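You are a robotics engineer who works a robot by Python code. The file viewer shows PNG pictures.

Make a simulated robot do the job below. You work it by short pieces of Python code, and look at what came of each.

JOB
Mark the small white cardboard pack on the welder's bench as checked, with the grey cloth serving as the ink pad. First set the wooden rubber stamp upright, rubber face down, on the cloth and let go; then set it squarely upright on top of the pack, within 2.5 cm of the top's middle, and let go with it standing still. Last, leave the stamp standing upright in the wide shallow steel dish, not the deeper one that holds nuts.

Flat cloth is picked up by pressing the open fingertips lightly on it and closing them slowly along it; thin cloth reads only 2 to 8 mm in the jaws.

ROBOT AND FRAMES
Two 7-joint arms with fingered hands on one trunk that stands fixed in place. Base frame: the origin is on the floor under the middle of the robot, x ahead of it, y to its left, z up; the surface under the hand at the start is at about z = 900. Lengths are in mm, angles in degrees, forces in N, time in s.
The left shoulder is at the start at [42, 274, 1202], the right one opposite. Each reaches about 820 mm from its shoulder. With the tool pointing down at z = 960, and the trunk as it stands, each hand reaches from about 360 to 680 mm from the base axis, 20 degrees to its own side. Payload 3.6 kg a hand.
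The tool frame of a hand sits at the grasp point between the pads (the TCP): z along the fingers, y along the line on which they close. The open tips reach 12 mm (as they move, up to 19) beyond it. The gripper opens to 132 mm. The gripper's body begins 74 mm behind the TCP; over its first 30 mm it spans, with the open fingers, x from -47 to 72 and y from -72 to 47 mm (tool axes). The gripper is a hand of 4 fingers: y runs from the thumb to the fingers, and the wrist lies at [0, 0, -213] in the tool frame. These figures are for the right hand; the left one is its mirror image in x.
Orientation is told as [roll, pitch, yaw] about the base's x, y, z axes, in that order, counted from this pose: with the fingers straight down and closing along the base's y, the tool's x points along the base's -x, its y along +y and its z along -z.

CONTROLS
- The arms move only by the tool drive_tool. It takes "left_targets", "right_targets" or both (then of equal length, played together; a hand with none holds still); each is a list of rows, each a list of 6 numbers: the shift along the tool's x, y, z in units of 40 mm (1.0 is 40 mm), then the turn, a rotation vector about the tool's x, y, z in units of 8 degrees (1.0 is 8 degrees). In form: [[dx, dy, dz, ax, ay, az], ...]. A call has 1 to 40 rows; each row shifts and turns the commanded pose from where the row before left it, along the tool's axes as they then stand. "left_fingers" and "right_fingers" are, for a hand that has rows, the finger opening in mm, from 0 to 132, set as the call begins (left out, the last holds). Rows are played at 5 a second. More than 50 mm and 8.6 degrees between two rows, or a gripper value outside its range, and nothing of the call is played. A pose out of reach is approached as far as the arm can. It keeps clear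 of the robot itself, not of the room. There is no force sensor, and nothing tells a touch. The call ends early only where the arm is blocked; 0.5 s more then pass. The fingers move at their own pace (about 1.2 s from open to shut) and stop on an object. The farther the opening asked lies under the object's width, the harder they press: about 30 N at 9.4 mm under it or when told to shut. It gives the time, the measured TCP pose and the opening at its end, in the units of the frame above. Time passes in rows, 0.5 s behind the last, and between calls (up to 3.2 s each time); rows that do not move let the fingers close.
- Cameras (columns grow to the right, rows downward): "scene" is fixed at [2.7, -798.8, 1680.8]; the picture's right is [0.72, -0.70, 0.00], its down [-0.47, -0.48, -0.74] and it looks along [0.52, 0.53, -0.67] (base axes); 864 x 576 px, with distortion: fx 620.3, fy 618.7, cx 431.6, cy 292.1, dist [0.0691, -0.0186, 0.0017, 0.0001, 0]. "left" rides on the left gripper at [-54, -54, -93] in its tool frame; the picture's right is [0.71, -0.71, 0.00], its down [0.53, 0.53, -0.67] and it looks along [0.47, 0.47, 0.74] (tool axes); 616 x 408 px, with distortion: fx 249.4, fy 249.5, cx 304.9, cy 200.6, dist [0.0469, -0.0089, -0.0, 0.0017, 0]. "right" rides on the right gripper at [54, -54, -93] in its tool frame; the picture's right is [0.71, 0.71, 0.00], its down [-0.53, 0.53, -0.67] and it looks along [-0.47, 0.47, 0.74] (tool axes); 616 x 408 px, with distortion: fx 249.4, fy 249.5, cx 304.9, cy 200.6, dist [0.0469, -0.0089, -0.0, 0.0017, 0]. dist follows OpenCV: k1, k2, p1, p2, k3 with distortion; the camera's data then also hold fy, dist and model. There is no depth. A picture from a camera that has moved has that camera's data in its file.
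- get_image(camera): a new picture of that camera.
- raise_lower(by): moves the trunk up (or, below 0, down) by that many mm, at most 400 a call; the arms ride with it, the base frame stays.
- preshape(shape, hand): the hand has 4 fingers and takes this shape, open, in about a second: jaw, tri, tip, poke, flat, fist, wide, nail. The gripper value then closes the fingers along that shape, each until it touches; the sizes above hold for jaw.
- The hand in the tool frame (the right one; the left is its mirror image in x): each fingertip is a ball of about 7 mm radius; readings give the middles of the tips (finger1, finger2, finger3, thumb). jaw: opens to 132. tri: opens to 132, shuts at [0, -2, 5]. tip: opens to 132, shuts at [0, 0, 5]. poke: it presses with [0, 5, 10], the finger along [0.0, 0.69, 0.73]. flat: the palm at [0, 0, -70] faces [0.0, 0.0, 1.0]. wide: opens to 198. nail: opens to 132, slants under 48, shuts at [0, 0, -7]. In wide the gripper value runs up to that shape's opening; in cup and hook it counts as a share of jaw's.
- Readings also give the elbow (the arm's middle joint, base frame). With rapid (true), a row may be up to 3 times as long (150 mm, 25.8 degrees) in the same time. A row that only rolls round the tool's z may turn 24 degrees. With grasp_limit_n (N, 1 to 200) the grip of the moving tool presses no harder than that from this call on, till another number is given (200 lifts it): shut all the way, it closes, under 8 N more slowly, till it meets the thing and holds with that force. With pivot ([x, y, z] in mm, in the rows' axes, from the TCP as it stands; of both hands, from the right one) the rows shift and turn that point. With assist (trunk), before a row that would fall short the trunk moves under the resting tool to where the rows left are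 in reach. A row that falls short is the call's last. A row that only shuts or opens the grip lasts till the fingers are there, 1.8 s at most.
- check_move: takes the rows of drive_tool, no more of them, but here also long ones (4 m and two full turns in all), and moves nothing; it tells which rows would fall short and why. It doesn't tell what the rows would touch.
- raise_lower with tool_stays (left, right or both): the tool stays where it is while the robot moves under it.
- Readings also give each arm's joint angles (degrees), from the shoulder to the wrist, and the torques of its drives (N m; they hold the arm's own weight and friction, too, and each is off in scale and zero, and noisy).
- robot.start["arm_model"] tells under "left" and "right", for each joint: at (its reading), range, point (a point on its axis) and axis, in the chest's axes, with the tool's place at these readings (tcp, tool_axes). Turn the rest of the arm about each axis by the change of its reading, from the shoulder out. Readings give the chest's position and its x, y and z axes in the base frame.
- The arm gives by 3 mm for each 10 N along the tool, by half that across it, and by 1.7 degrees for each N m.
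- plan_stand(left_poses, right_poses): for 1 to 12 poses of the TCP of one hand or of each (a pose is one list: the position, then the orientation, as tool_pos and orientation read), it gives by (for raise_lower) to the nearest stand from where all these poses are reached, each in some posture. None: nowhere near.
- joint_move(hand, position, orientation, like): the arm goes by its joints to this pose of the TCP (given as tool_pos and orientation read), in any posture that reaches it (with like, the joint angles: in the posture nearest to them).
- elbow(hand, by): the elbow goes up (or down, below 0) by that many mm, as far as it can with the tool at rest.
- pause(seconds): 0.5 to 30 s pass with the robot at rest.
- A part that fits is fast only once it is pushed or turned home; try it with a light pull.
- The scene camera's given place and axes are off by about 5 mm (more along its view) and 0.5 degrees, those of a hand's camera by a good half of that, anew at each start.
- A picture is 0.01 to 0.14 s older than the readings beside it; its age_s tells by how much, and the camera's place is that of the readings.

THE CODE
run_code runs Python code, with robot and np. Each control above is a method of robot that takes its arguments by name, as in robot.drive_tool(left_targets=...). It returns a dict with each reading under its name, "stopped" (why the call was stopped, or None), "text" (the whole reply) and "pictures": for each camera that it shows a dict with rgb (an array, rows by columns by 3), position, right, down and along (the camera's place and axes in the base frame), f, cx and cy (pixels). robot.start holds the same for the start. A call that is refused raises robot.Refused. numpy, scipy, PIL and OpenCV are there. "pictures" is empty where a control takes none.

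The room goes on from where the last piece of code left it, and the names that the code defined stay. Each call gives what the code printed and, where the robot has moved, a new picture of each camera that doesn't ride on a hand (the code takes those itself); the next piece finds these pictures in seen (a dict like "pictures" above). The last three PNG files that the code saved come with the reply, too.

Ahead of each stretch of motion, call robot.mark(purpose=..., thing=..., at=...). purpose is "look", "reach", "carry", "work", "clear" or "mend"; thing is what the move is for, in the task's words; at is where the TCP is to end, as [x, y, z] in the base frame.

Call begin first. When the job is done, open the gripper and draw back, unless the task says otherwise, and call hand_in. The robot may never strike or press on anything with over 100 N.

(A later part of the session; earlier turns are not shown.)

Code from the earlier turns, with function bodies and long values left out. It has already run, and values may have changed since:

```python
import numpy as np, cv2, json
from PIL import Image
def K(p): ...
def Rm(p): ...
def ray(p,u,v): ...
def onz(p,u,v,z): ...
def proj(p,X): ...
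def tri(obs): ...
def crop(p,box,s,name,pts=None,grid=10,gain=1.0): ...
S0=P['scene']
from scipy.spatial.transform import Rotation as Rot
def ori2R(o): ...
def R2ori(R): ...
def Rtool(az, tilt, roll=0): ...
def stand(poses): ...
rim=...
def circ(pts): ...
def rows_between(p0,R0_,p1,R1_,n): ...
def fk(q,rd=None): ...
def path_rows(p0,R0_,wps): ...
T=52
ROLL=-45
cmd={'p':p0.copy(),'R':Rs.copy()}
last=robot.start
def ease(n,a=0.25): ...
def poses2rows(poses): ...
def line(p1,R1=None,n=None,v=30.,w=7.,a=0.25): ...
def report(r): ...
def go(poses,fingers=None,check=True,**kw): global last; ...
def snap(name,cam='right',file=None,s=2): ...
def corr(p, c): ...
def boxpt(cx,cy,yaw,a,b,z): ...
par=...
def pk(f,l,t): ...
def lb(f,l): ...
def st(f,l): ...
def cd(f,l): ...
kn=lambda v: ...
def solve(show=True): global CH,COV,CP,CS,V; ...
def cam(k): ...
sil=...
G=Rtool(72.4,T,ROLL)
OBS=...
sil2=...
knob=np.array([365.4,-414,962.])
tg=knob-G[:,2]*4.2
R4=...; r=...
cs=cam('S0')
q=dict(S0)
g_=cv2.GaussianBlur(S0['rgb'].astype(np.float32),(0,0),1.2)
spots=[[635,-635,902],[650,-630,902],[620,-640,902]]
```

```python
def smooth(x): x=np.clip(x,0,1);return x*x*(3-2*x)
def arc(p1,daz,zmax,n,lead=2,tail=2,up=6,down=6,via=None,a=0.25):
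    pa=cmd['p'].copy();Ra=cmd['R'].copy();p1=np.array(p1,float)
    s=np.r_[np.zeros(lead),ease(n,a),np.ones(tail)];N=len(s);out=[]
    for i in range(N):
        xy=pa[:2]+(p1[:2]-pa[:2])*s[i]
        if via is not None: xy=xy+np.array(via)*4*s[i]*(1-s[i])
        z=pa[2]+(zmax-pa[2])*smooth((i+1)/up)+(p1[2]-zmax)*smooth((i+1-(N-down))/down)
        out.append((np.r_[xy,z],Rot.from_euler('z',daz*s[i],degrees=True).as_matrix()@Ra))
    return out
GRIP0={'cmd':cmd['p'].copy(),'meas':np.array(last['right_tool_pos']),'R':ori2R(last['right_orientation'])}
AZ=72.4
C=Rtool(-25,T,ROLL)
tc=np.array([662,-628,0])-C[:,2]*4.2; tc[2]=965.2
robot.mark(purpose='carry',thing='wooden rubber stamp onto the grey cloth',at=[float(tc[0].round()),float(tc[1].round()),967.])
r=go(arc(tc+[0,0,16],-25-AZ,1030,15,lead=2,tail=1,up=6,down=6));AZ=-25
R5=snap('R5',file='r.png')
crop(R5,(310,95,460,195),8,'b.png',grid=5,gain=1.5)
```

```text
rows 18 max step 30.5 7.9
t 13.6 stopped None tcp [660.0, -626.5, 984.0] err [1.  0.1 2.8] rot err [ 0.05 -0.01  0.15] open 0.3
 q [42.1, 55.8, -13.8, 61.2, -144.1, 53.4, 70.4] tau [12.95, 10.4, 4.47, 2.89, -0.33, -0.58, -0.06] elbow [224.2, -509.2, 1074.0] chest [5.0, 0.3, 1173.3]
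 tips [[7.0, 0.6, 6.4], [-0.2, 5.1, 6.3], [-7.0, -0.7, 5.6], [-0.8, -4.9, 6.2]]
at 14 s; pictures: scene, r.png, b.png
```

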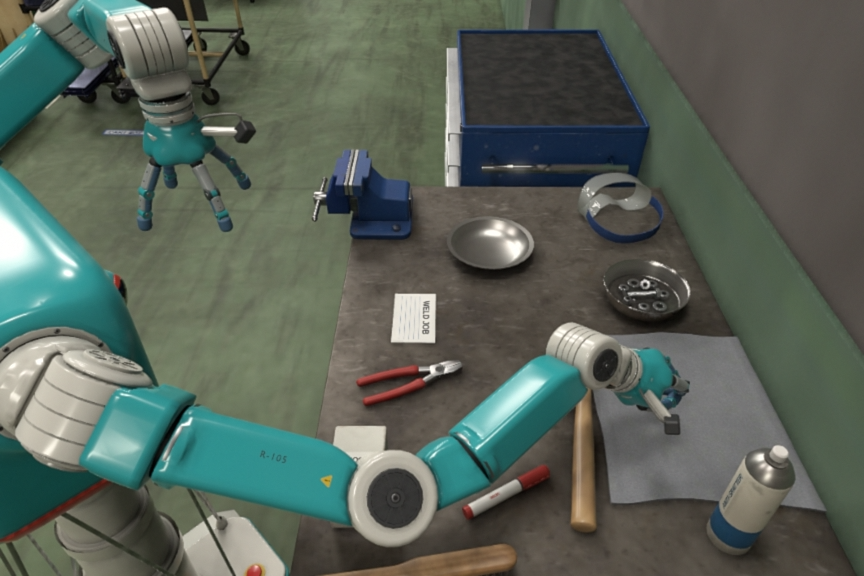

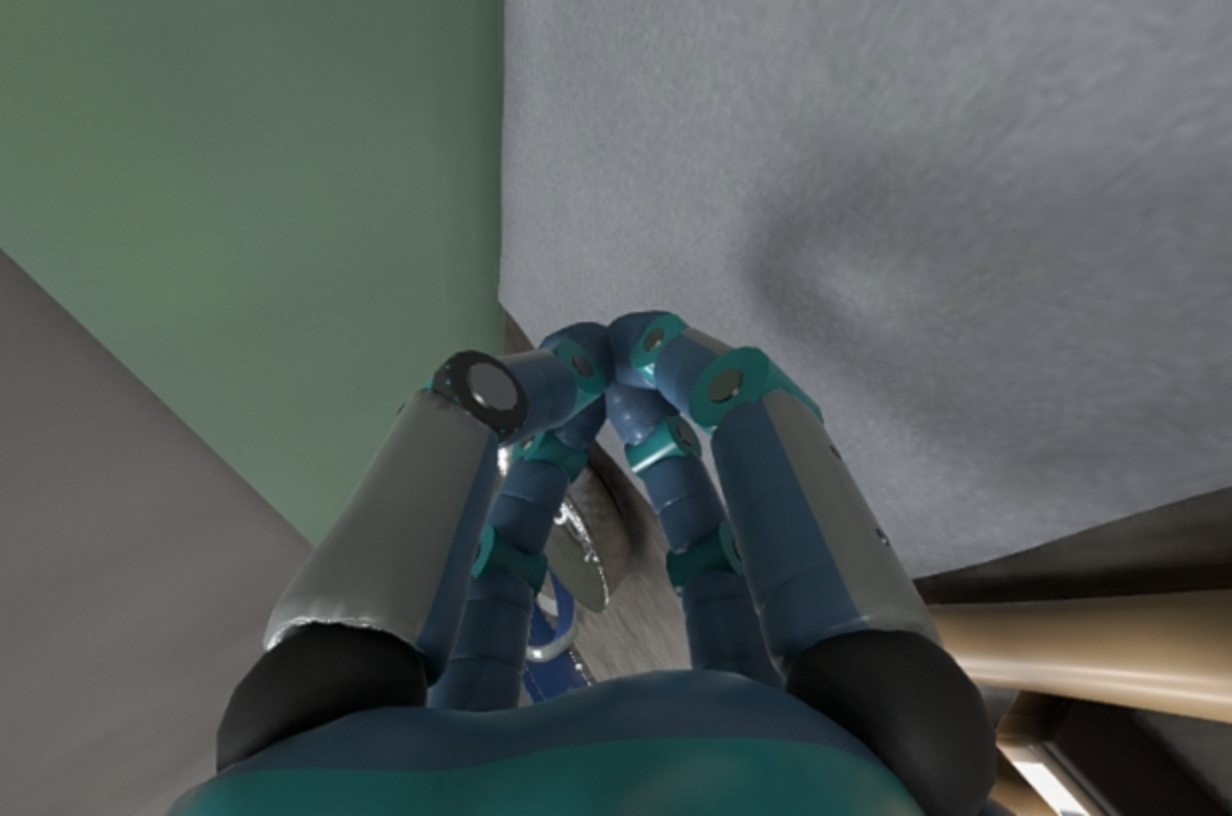

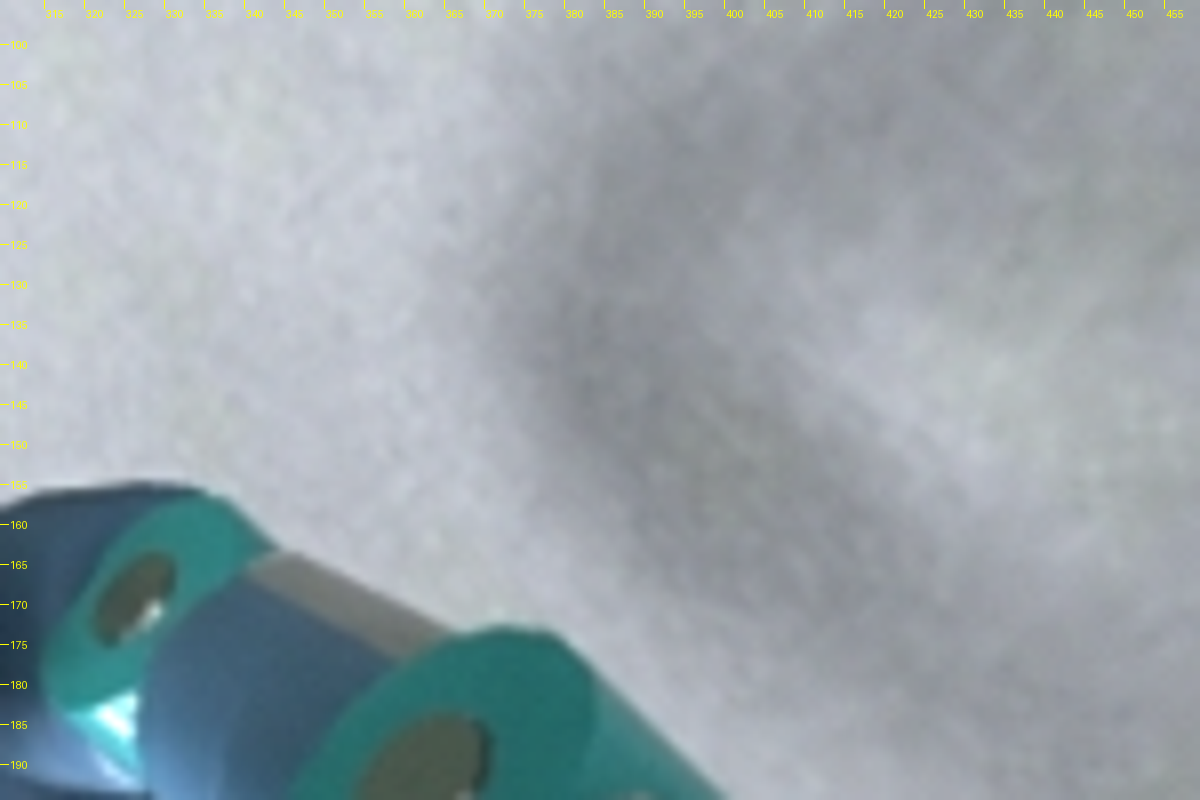

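```python
S2=snap('S2','scene')
crop(S2,(300,330,700,576),3,'a.png',grid=20,gain=1.3)
d=np.abs(S2['rgb'].astype(float)-S0['rgb']).sum(2)
Image.fromarray(np.clip(d*2,0,255).astype(np.uint8)).resize((1296,864)).save('b.png')
L=snap('L1','left',file='c.png')
```

```text
at 14 s; pictures: a.png, b.png, c.png
```

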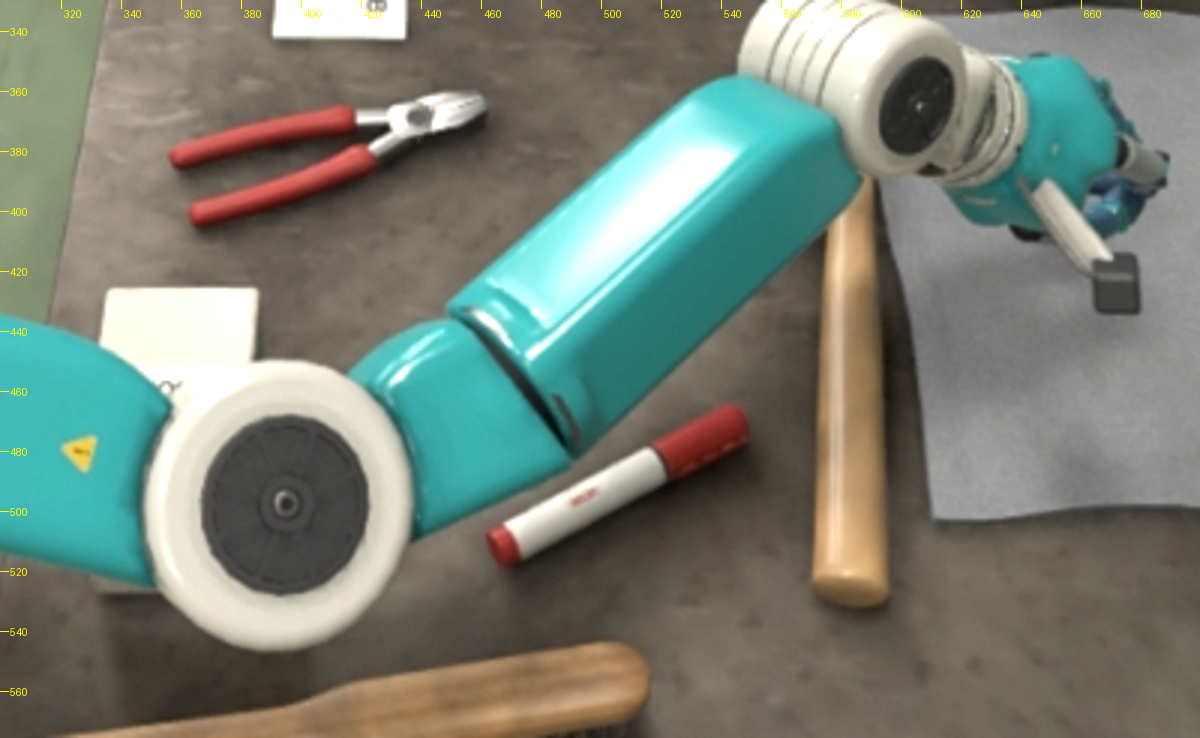

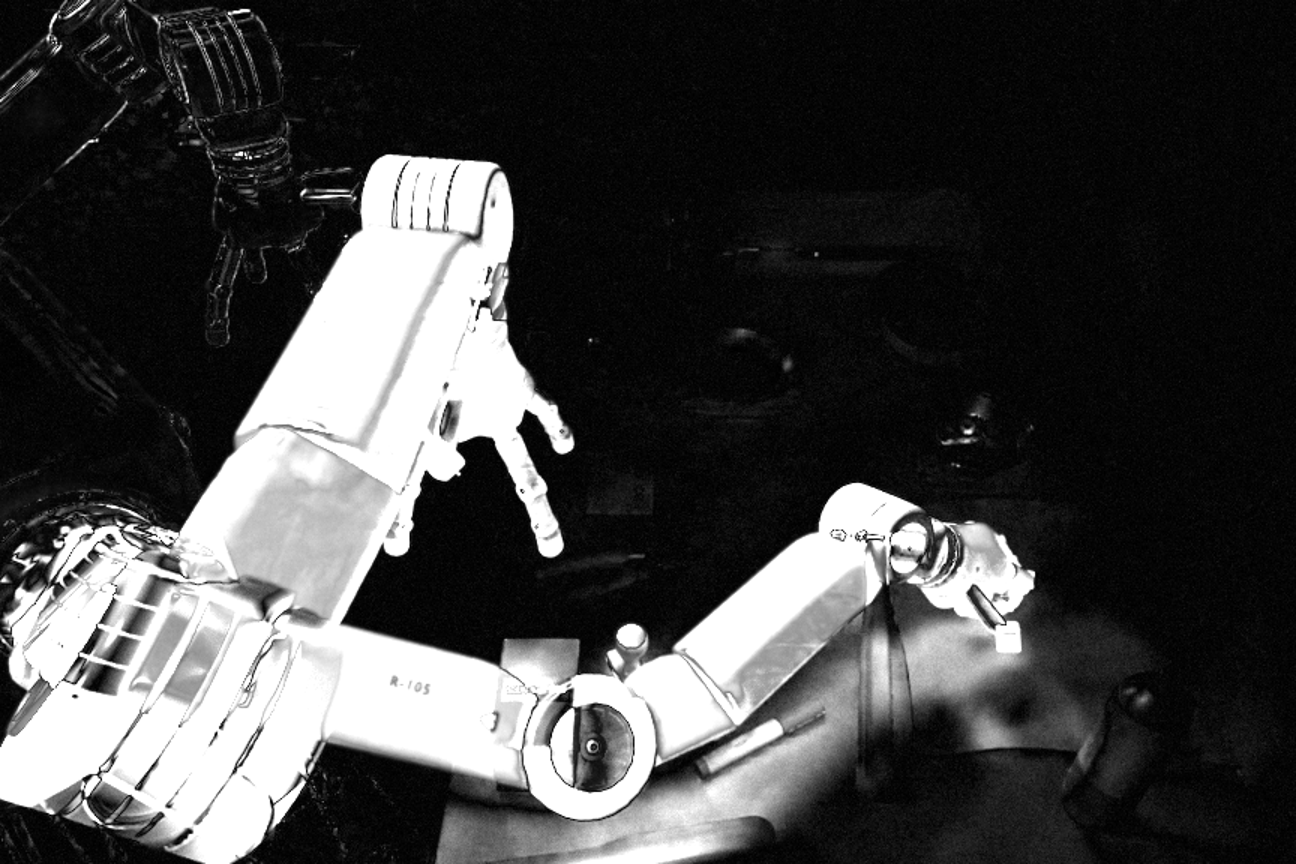

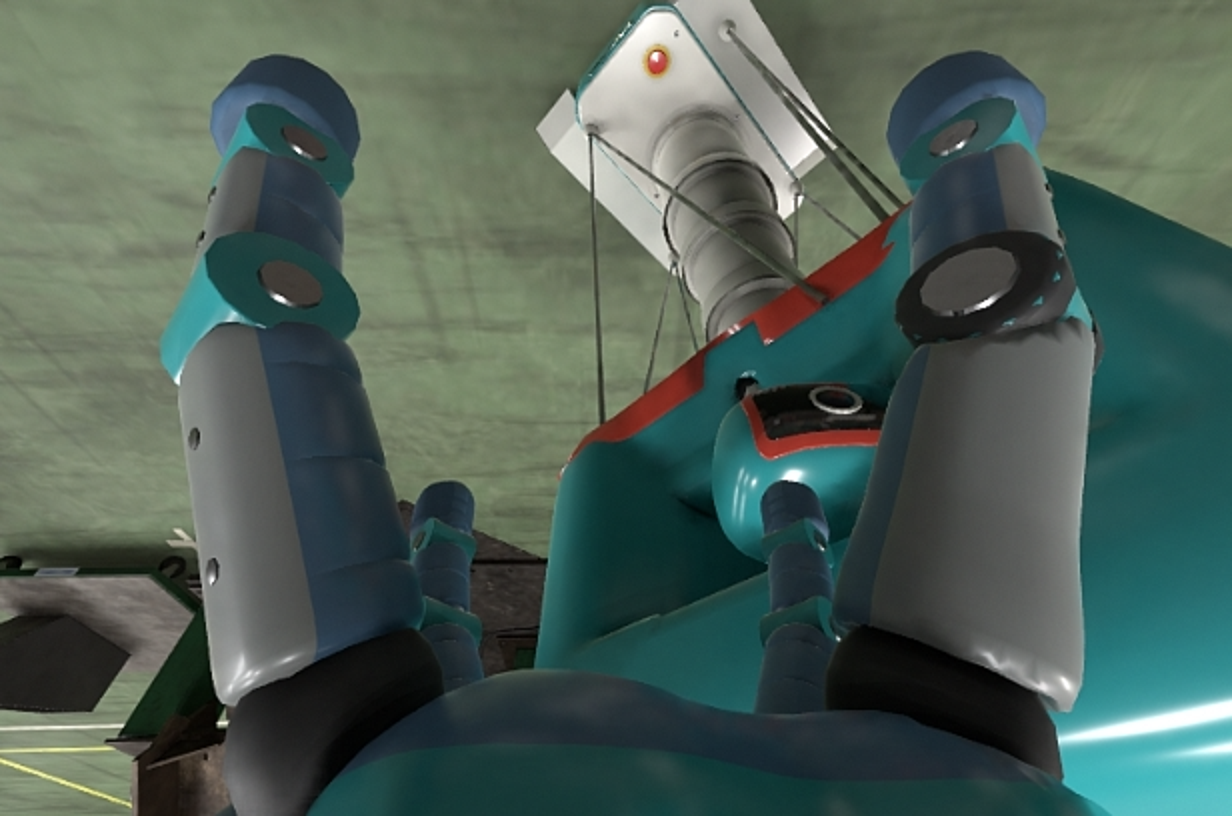

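```python
H=Rtool(-25,0,ROLL)
robot.mark(purpose='mend',thing='wooden rubber stamp, lost from the grip',at=[385,-460,1130])
pa=cmd['p'].copy();ps=line([385,-460,1130],H,n=13)
ps=[(np.r_[p[:2],pa[2]+(1130-pa[2])*smooth((i+1)/10)],R) for i,(p,R) in enumerate(ps)]
r=go(ps,fingers=120)
R6=snap('R6',file='r.png')
```

```text
rows 13 max step 37.2 4.9
t 16.7 stopped None tcp [384.1, -461.5, 1130.7] err [-0.9 -1.5  0.7] rot err [ 0.16 -0.15 -0.2 ] open 119.3
 q [60.9, 93.1, -34.3, 102.8, -74.8, 109.0, 100.2] tau [8.32, 7.56, 5.73, -0.86, 0.01, -0.14, -0.12] elbow [134.0, -573.1, 1244.4] chest [5.3, -0.1, 1169.8]
 tips [[66.6, -0.6, 4.4], [-0.6, 65.5, 5.0], [-67.8, -0.1, 4.9], [-0.4, -67.1, 5.1]]
at 17 s; pictures: scene, r.png
```

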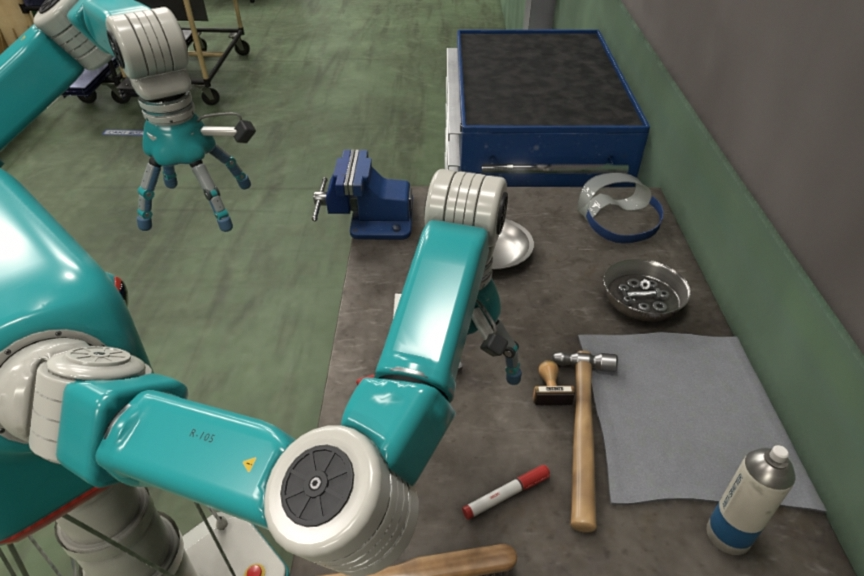

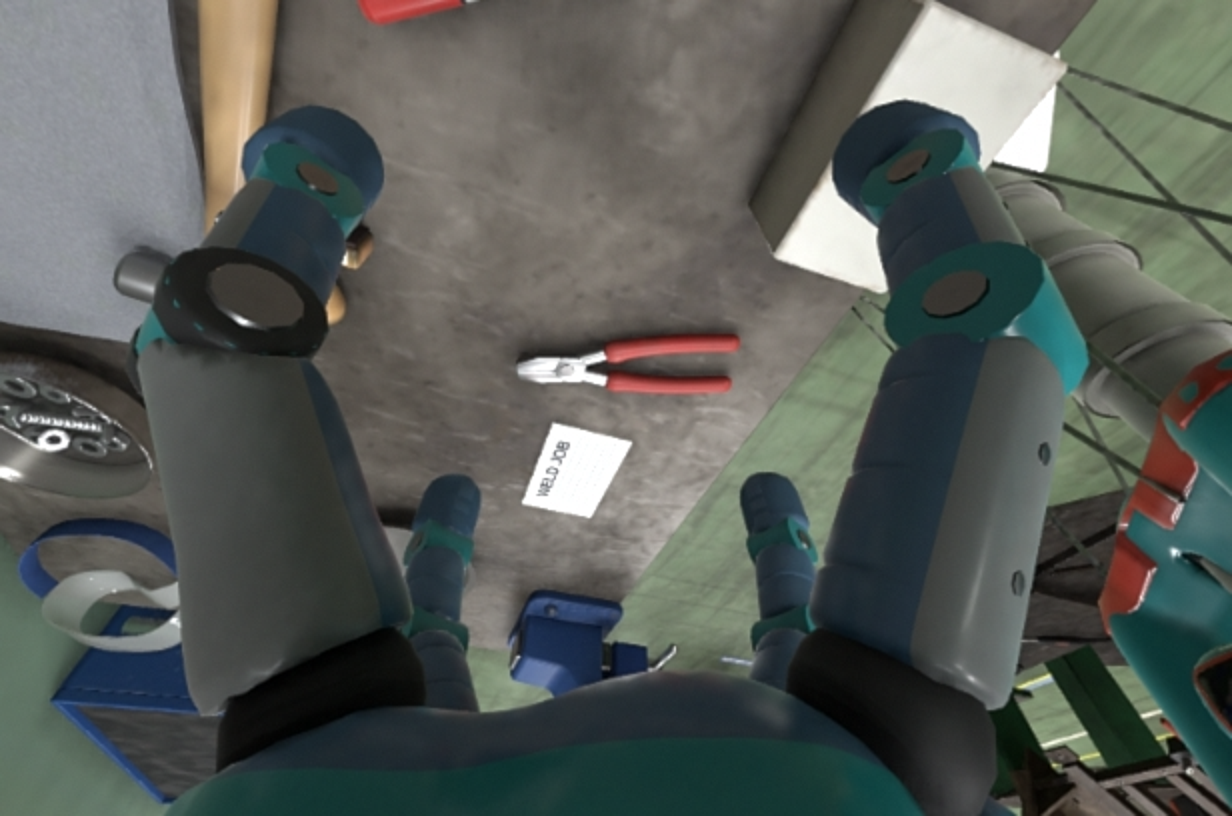

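```python
S3=snap('S3','scene')
crop(S3,(515,335,625,425),11,'a.png',grid=5,gain=1.4)
crop(R6,(130,95,210,175),12,'b.png',grid=5,gain=1.4)
crop(S0,(515,335,625,425),11,'c.png',grid=5,gain=1.4)
```

```text
at 17 s; pictures: a.png, b.png, c.png
```

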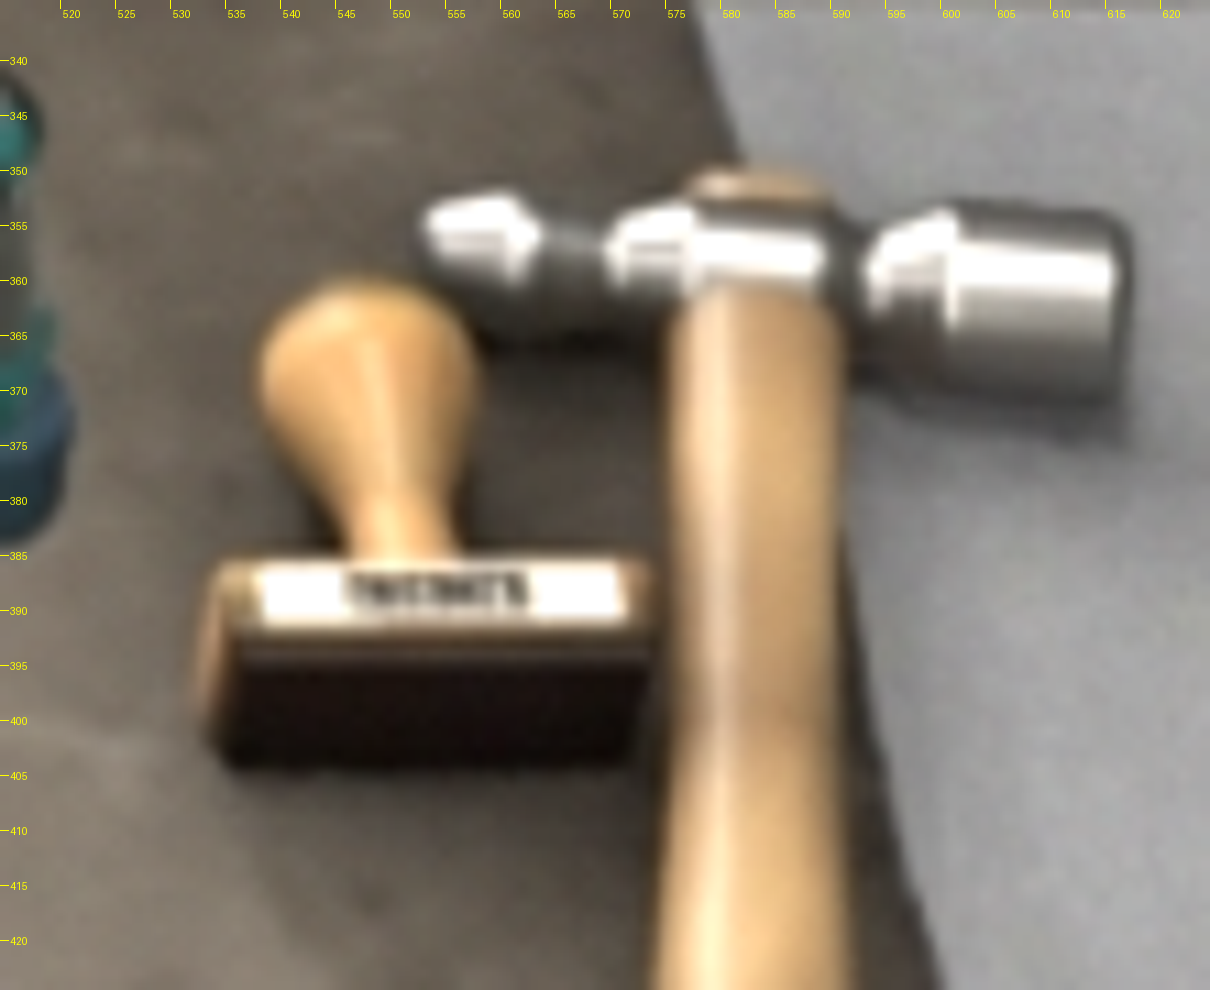

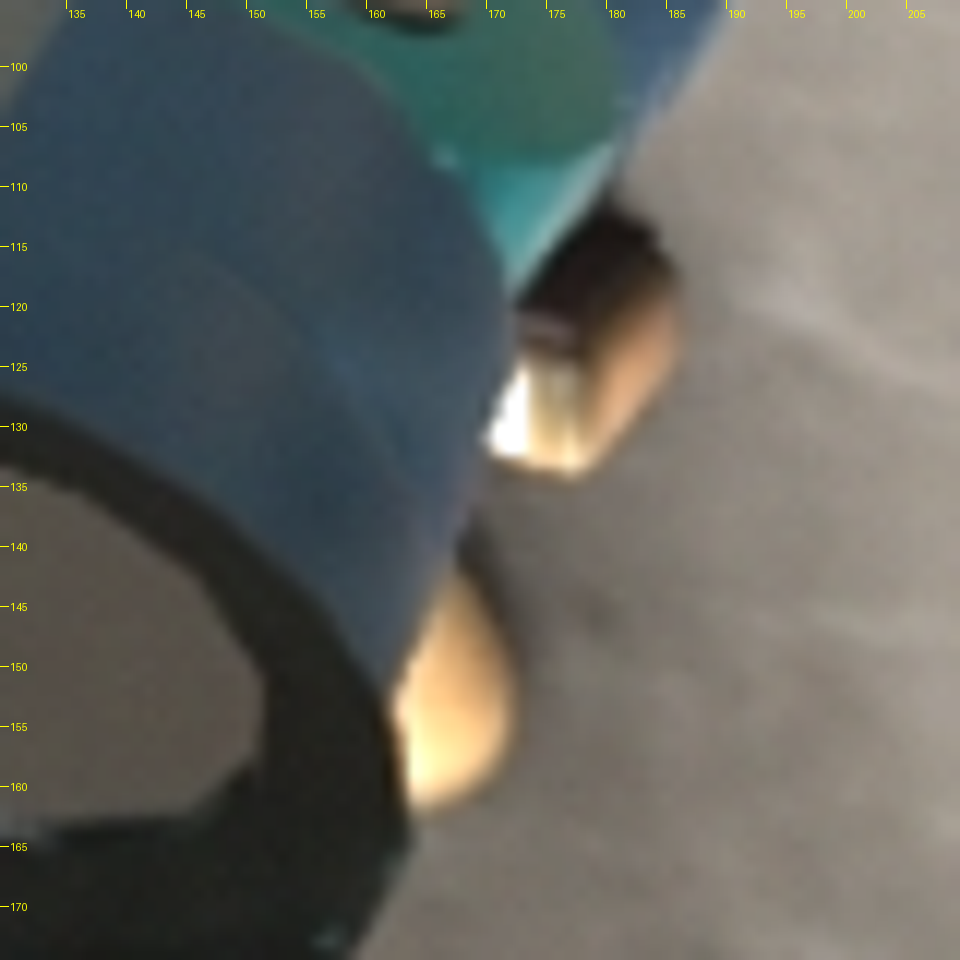

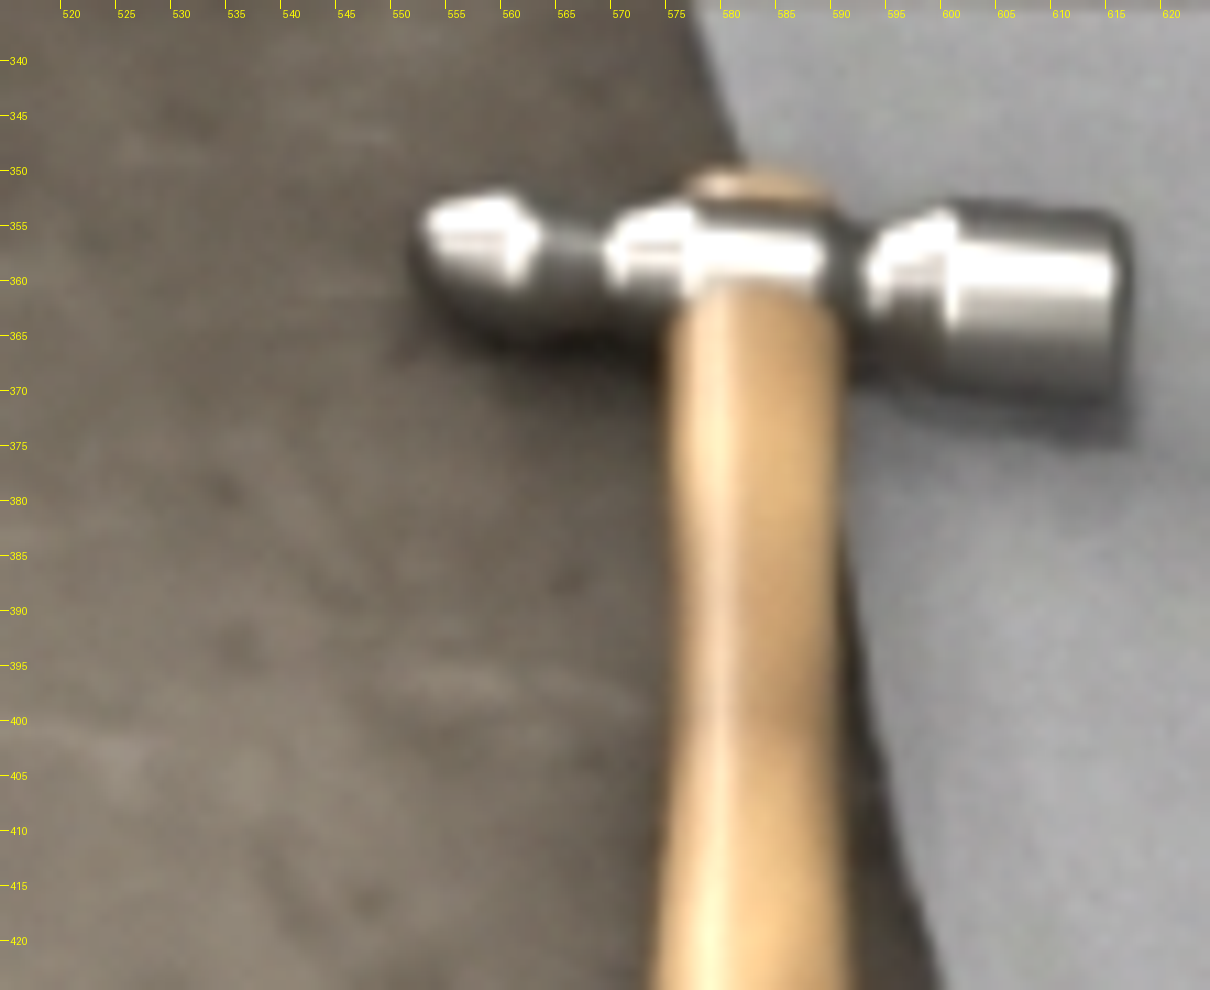

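```python
crop(R6,(250,200,325,265),12,'a.png',grid=5)
crop(R6,(365,0,545,155),6,'b.png',grid=10)
cs=cam('S0');zt=V['zt']
Kl=onz(cs,548,369,zt+15.7);print('knob',Kl.round(1))
bl=onz(cs,533.8,385.3,zt+28);br=onz(cs,573.7,385.3,zt+28);print('base top edge',bl.round(1),br.round(1),np.linalg.norm(bl-br),np.degrees(np.arctan2(*(bl-br)[1::-1])))
print('rubber bottom',onz(cs,534.5,404.7,zt+1).round(1),onz(cs,571,404.3,zt+1).round(1))
mid=(bl+br)/2;print('axis',np.degrees(np.arctan2(*(Kl-mid)[1::-1])),np.linalg.norm((Kl-mid)[:2]))
a=(Kl-mid);a[2]=0;a/=np.linalg.norm(a);e=np.array([a[1],-a[0],0]);O=mid-a*15.3
for k,(u,v,z) in {'peen':(559.5,358.5,14),'head':(583.5,360,15),'handle1':(583,375,14),'handle2':(583.3,400,14),'handle2 edge':(575.5,400,18),'handle3':(583,425,14),'handle3 edge':(574,425,18)}.items():
    X=onz(cs,u,v,zt+z);print(k,X.round(1),'axial',((X-O)@a).round(1),'right',((X-O)@e).round(1))
for k,(u,v,z) in {'pliers tip':(461,366,5),'pliers j':(425,384,5),'pliers h':(364,402,5),'marker cap':(549,472,8),'marker end':(465,513,8),'brush':(515,556,25)}.items(): print(k,onz(cs,u,v,zt+z).round())
c6=cam('R6');print('R6 corner',onz(c6,177.8,134.3,zt+28).round(1))
```

```text
knob [ 616.2 -449.9  916.2]
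base top edge [ 563.5 -461.   928.5] [ 608.5 -503.7  928.5] 62.006679029717375 136.45323249274418
rubber bottom [ 553.5 -474.3  901.5] [ 595.4 -513.1  901.5]
axis 47.155904760780906 44.37121665567221
peen [ 649.7 -447.9  914.5] axial 83.9 right 23.3
head [ 674.7 -477.6  915.5] axial 79.2 right 61.8
handle1 [ 648.1 -495.8  914.5] axial 47.7 right 54.6
handle2 [ 606.3 -525.9  914.5] axial -2.8 right 44.5
handle2 edge [ 594.4 -519.1  918.5] axial -5.9 right 31.2
handle3 [ 566.9 -553.2  914.5] axial -49.6 right 34.2
handle3 edge [ 554.4 -545.3  918.5] axial -52.4 right 19.6
pliers tip [ 526. -341.  906.]
pliers j [ 456. -328.  906.]
pliers h [ 362. -288.  906.]
marker cap [ 470. -565.  909.]
marker end [ 340. -526.  909.]
brush [ 337. -613.  926.]
R6 corner [ 562.5 -461.6  928.5]
at 17 s; pictures: a.png, b.png
```

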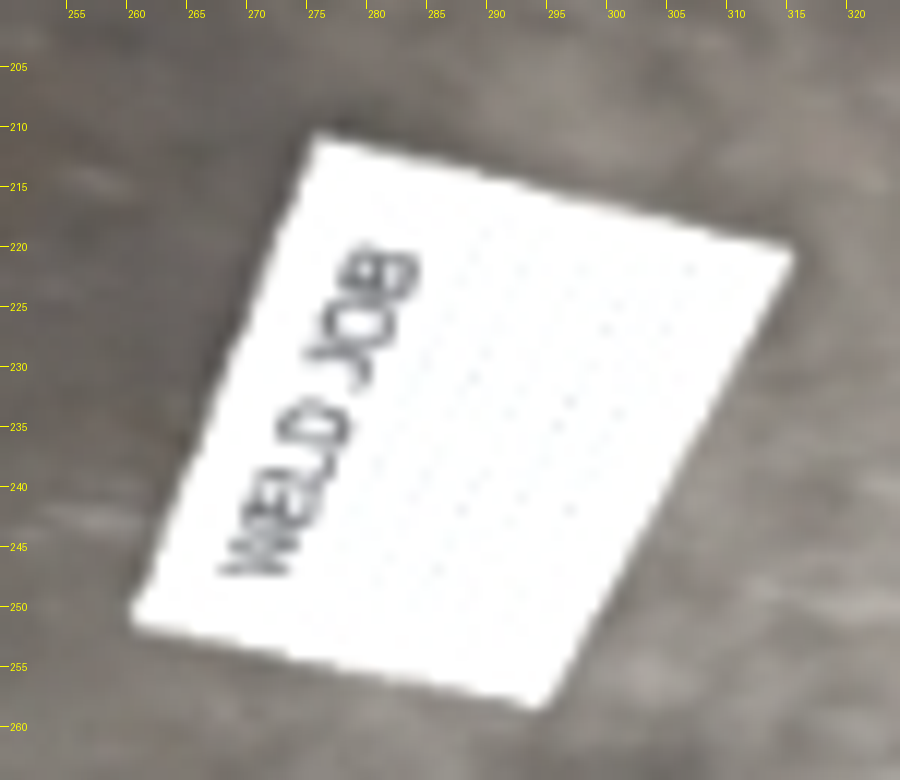

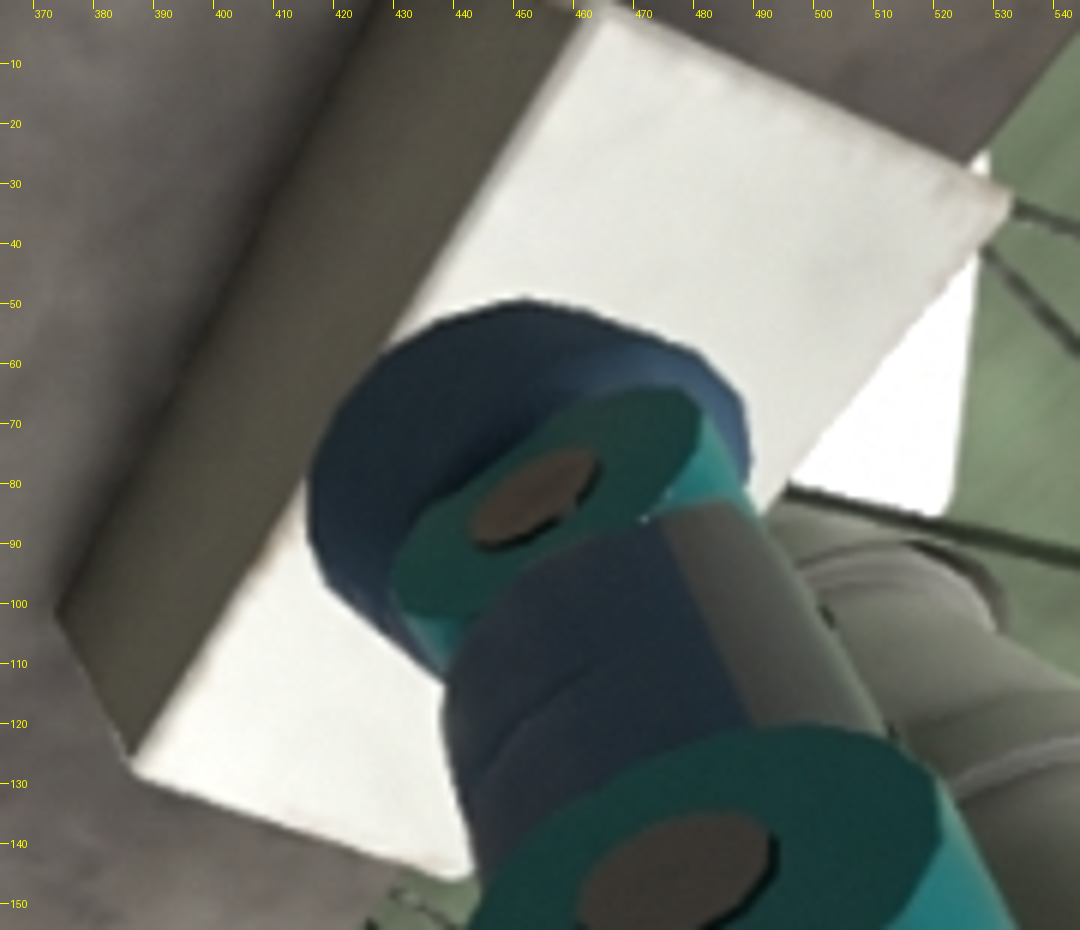

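```python
OBS+=[('R6',cd(-1,-1),275.6,210.2,.5),('R6',cd(-1,1),316,220.3,.5),('R6',cd(1,1),294.7,258.8,.5),('R6',cd(1,-1),260,251.3,.5),
      ('R6',pk(1,-1,0),373.3,101,1),('R6',pk(1,-1,1),386,128.3,.7),('R6',pk(-1,1,1),534,32.5,.8)]
par.update(V);par.update({'lx':575.,'ly':-493.,'lyaw':47.})
def ly(ax,l,h): return lambda v:boxpt(v['lx'],v['ly'],v['lyaw'],ax(v) if callable(ax) else ax,l*v['sL']/2,v['zt']+h)
sH=lambda v:v['sH'];kH=lambda v:v['kH']-.7
OBS+=[('S3',ly(sH,1,28.3),533.8,385.3,.7),('S3',ly(sH,-1,28.3),573.7,385.3,.7),('S3',ly(kH,0,15.7),548,369,.7),('R6',ly(sH,1,28.3),177.8,134.3,.8)]
solve()
beta=V['lyaw'];A_=Rtool(beta,0,ROLL)
ta=boxpt(V['lx'],V['ly'],beta,7.65,0,V['zt']+21.5);print(ta)
robot.mark(purpose='mend',thing='wooden rubber stamp lying beside the hammer',at=[float(x) for x in ta.round()])
r=go(line(ta+[0,0,50],A_,n=12),fingers=60)
R7=snap('R7',file='r.png')
c=corr(R7,CH);pts=proj(c,[ly(ax,l,h)(V) for ax in (0,sH) for l in (1,-1) for h in (0,28.3)]+[ly(kH,0,15.7)(V)]);print(pts.round(1))
crop(R7,(200,50,400,200),6,'a.png',pts=pts,gain=1.3)
```

```text
{'zt': (902.5, 2.4), 'px': (265.3, 0.9), 'py': (-399.0, 1.3), 'pyaw': (46.0, 0.3), 'pL': (107.9, 0.7), 'pW': (69.0, 0.6), 'pH': (71.2, 0.8), 'sx': (365.4, 0.7), 'sy': (-414.6, 1.4), 'syaw': (72.4, 0.6), 'sL': (60.5, 0.7), 'sW': (27.8, 0.6), 'sH': (15.3, 0.9), 'kH': (61.6, 1.0), 'cx': (552.2, 1.5), 'cy': (-198.2, 2.1), 'cyaw': (45.1, 0.3), 'cL': (128.4, 1.1), 'cW': (77.3, 0.6), 'lL': (24.2, 0.4), 'lW': (59.3, 0.5), 'lx': (574.0, 1.8), 'ly': (-494.3, 1.6), 'lyaw': (46.5, 1.2)}
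scene [ 4.12 -2.44  3.81  0.27  0.14 -0.28] hand [-0.46 -0.04  0.44  0.08 -0.11  0.12] rms 0.44
[ 579.285437   -488.77201999  924.0312026 ]
rows 12 max step 25.4 7.3
t 19.5 stopped None tcp [579.7, -488.2, 975.7] err [0.4 0.6 1.7] rot err [-0.2  -0.01  0.07] open 60.7
 q [71.2, 56.8, -53.6, 46.4, -100.2, 94.9, 0.9] tau [15.57, 7.57, 3.99, 0.73, -0.15, -0.17, -0.1] elbow [289.3, -468.3, 1172.2] chest [4.6, -0.4, 1171.4]
 tips [[37.7, 0.2, 4.4], [0.5, 36.7, 5.4], [-35.6, -0.3, 4.3], [-0.3, -36.4, 4.7]]
[[316.2 162.5]
 [317.7 185.1]
 [319.1  78.1]
 [321.5  94.6]
 [296.5 162.6]
 [295.7 185.2]
 [294.1  78.3]
 [292.6  94.8]
 [224.4 136.4]]
at 19 s; pictures: scene, r.png, a.png
```

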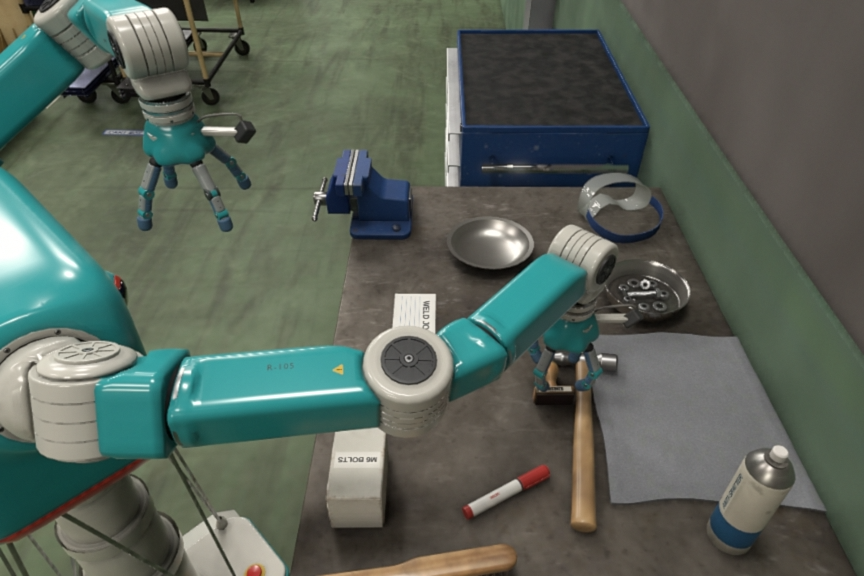

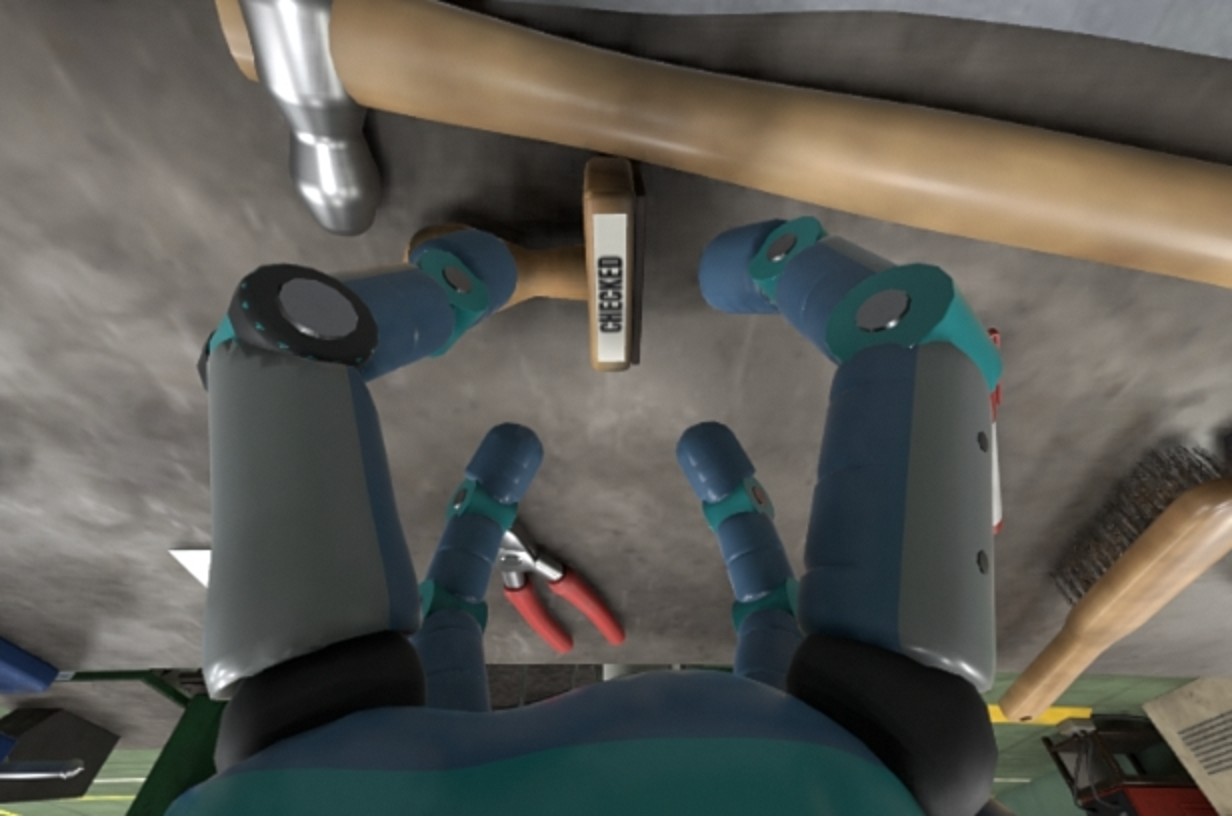

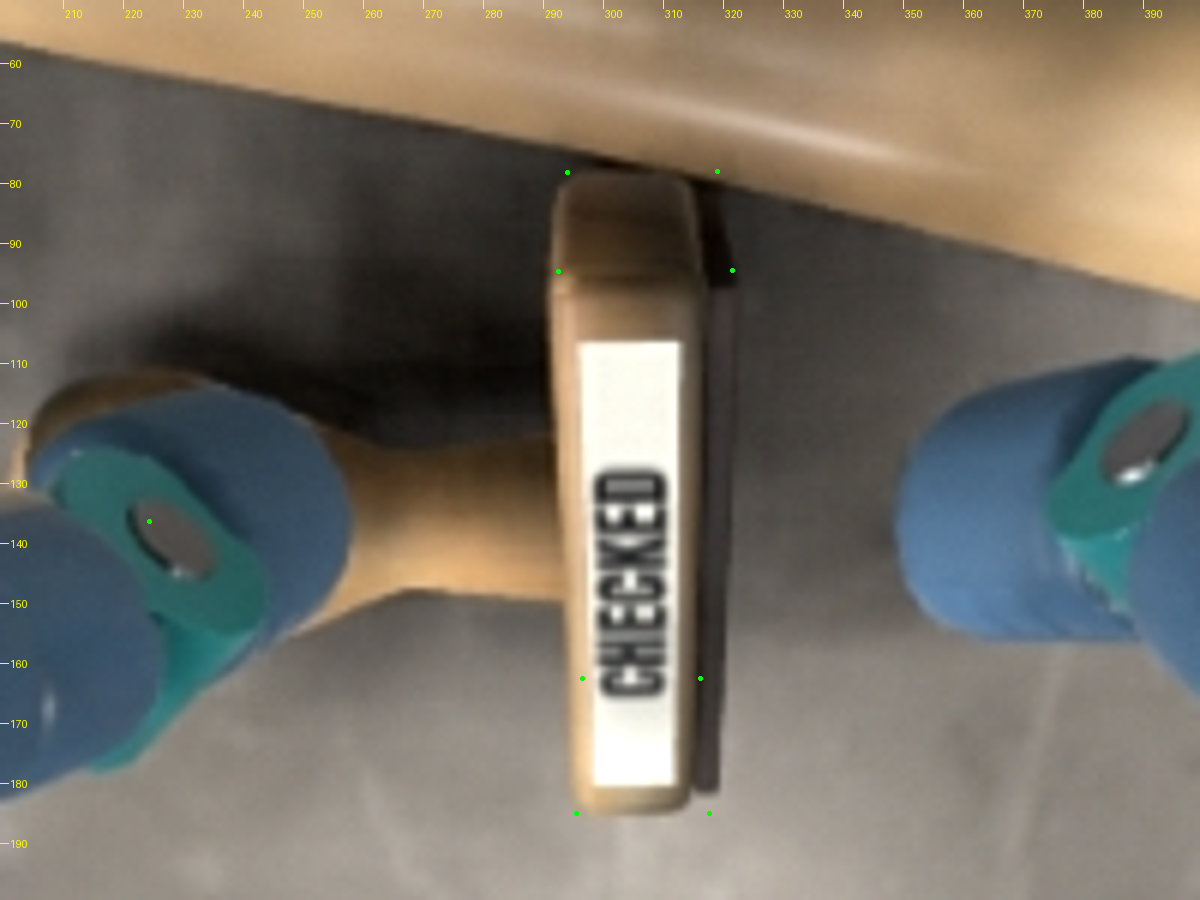

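```python
OBS+=[('R7',ly(sH,1,28.3),294.5,185.3,1),('R7',ly(sH,-1,28.3),291,96,1),('R7',ly(sH,-1,0),292.8,77.7,1),('R7',ly(0,1,26.5),319.3,184,1.3),('R7',ly(0,-1,26.5),322.6,94,1.3)]
solve()
beta=V['lyaw'];A_=Rtool(beta,0,ROLL)
ta=boxpt(V['lx'],V['ly'],beta,V['sH']/2,0.8,V['zt']+20.5);print(ta)
r=go(line(ta+[0,0,-1],A_,n=6),fingers=42)
print('off',(np.array(r['right_tool_pos'])-ta).round(1))
R8=snap('R8',file='a.png')
if r['stopped'] is None and np.linalg.norm(np.array(r['right_tool_pos'])-ta)<3:
    r=go([(cmd['p'],cmd['R'])],fingers=0,grasp_limit_n=5,check=False)
    R9=snap('R9',file='b.png')
```

```text
{'zt': (902.2, 1.6), 'px': (265.7, 0.7), 'py': (-398.9, 1.0), 'pyaw': (46.1, 0.2), 'pL': (107.6, 0.5), 'pW': (68.8, 0.5), 'pH': (71.5, 0.6), 'sx': (365.4, 0.6), 'sy': (-414.7, 1.0), 'syaw': (72.5, 0.6), 'sL': (60.3, 0.5), 'sW': (27.7, 0.6), 'sH': (16.3, 0.5), 'kH': (62.1, 0.7), 'cx': (552.1, 1.2), 'cy': (-198.2, 1.3), 'cyaw': (45.2, 0.3), 'cL': (128.2, 1.0), 'cW': (77.2, 0.6), 'lL': (24.2, 0.4), 'lW': (59.2, 0.5), 'lx': (573.6, 1.2), 'ly': (-494.4, 0.8), 'lyaw': (46.7, 0.6)}
scene [ 4.12 -2.47  5.61  0.26  0.12 -0.34] hand [-0.53 -0.21  1.24  0.09 -0.1   0.07] rms 0.45
[ 578.5587203  -487.95440987  922.70203802]
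rows 6 max step 10.5 0.0
t 21.2 stopped None tcp [579.4, -487.9, 923.1] err [0.8 0.1 1.4] rot err [-0.2  -0.01 -0.25] open 43.4
 q [66.7, 54.7, -54.3, 45.5, -100.7, 89.5, 0.7] tau [15.53, 8.08, 4.26, 0.81, -0.04, -0.16, -0.05] elbow [288.7, -471.8, 1143.4] chest [4.6, -0.4, 1171.4]
 tips [[28.2, 0.2, 5.0], [0.1, 27.8, 5.1], [-27.5, 0.3, 5.2], [-0.2, -27.8, 4.8]]
off [0.8 0.1 0.4]
rows 1 max step 0.0 0.0
t 22.5 stopped None tcp [579.4, -488.1, 923.3] err [ 0.8 -0.1  1.6] rot err [-0.2  -0.01 -0.25] open 27.1
 q [66.7, 54.8, -54.3, 45.6, -100.7, 89.5, 0.7] tau [15.6, 7.4, 4.26, 0.66, -0.04, -0.14, -0.08] elbow [287.5, -469.8, 1144.5] chest [4.7, -0.4, 1171.4]
 tips [[18.8, -0.3, 5.7], [-0.4, 18.2, 4.9], [-19.0, -0.4, 5.1], [-0.2, -20.8, 5.3]]
at 22 s; pictures: scene, a.png, b.png
```

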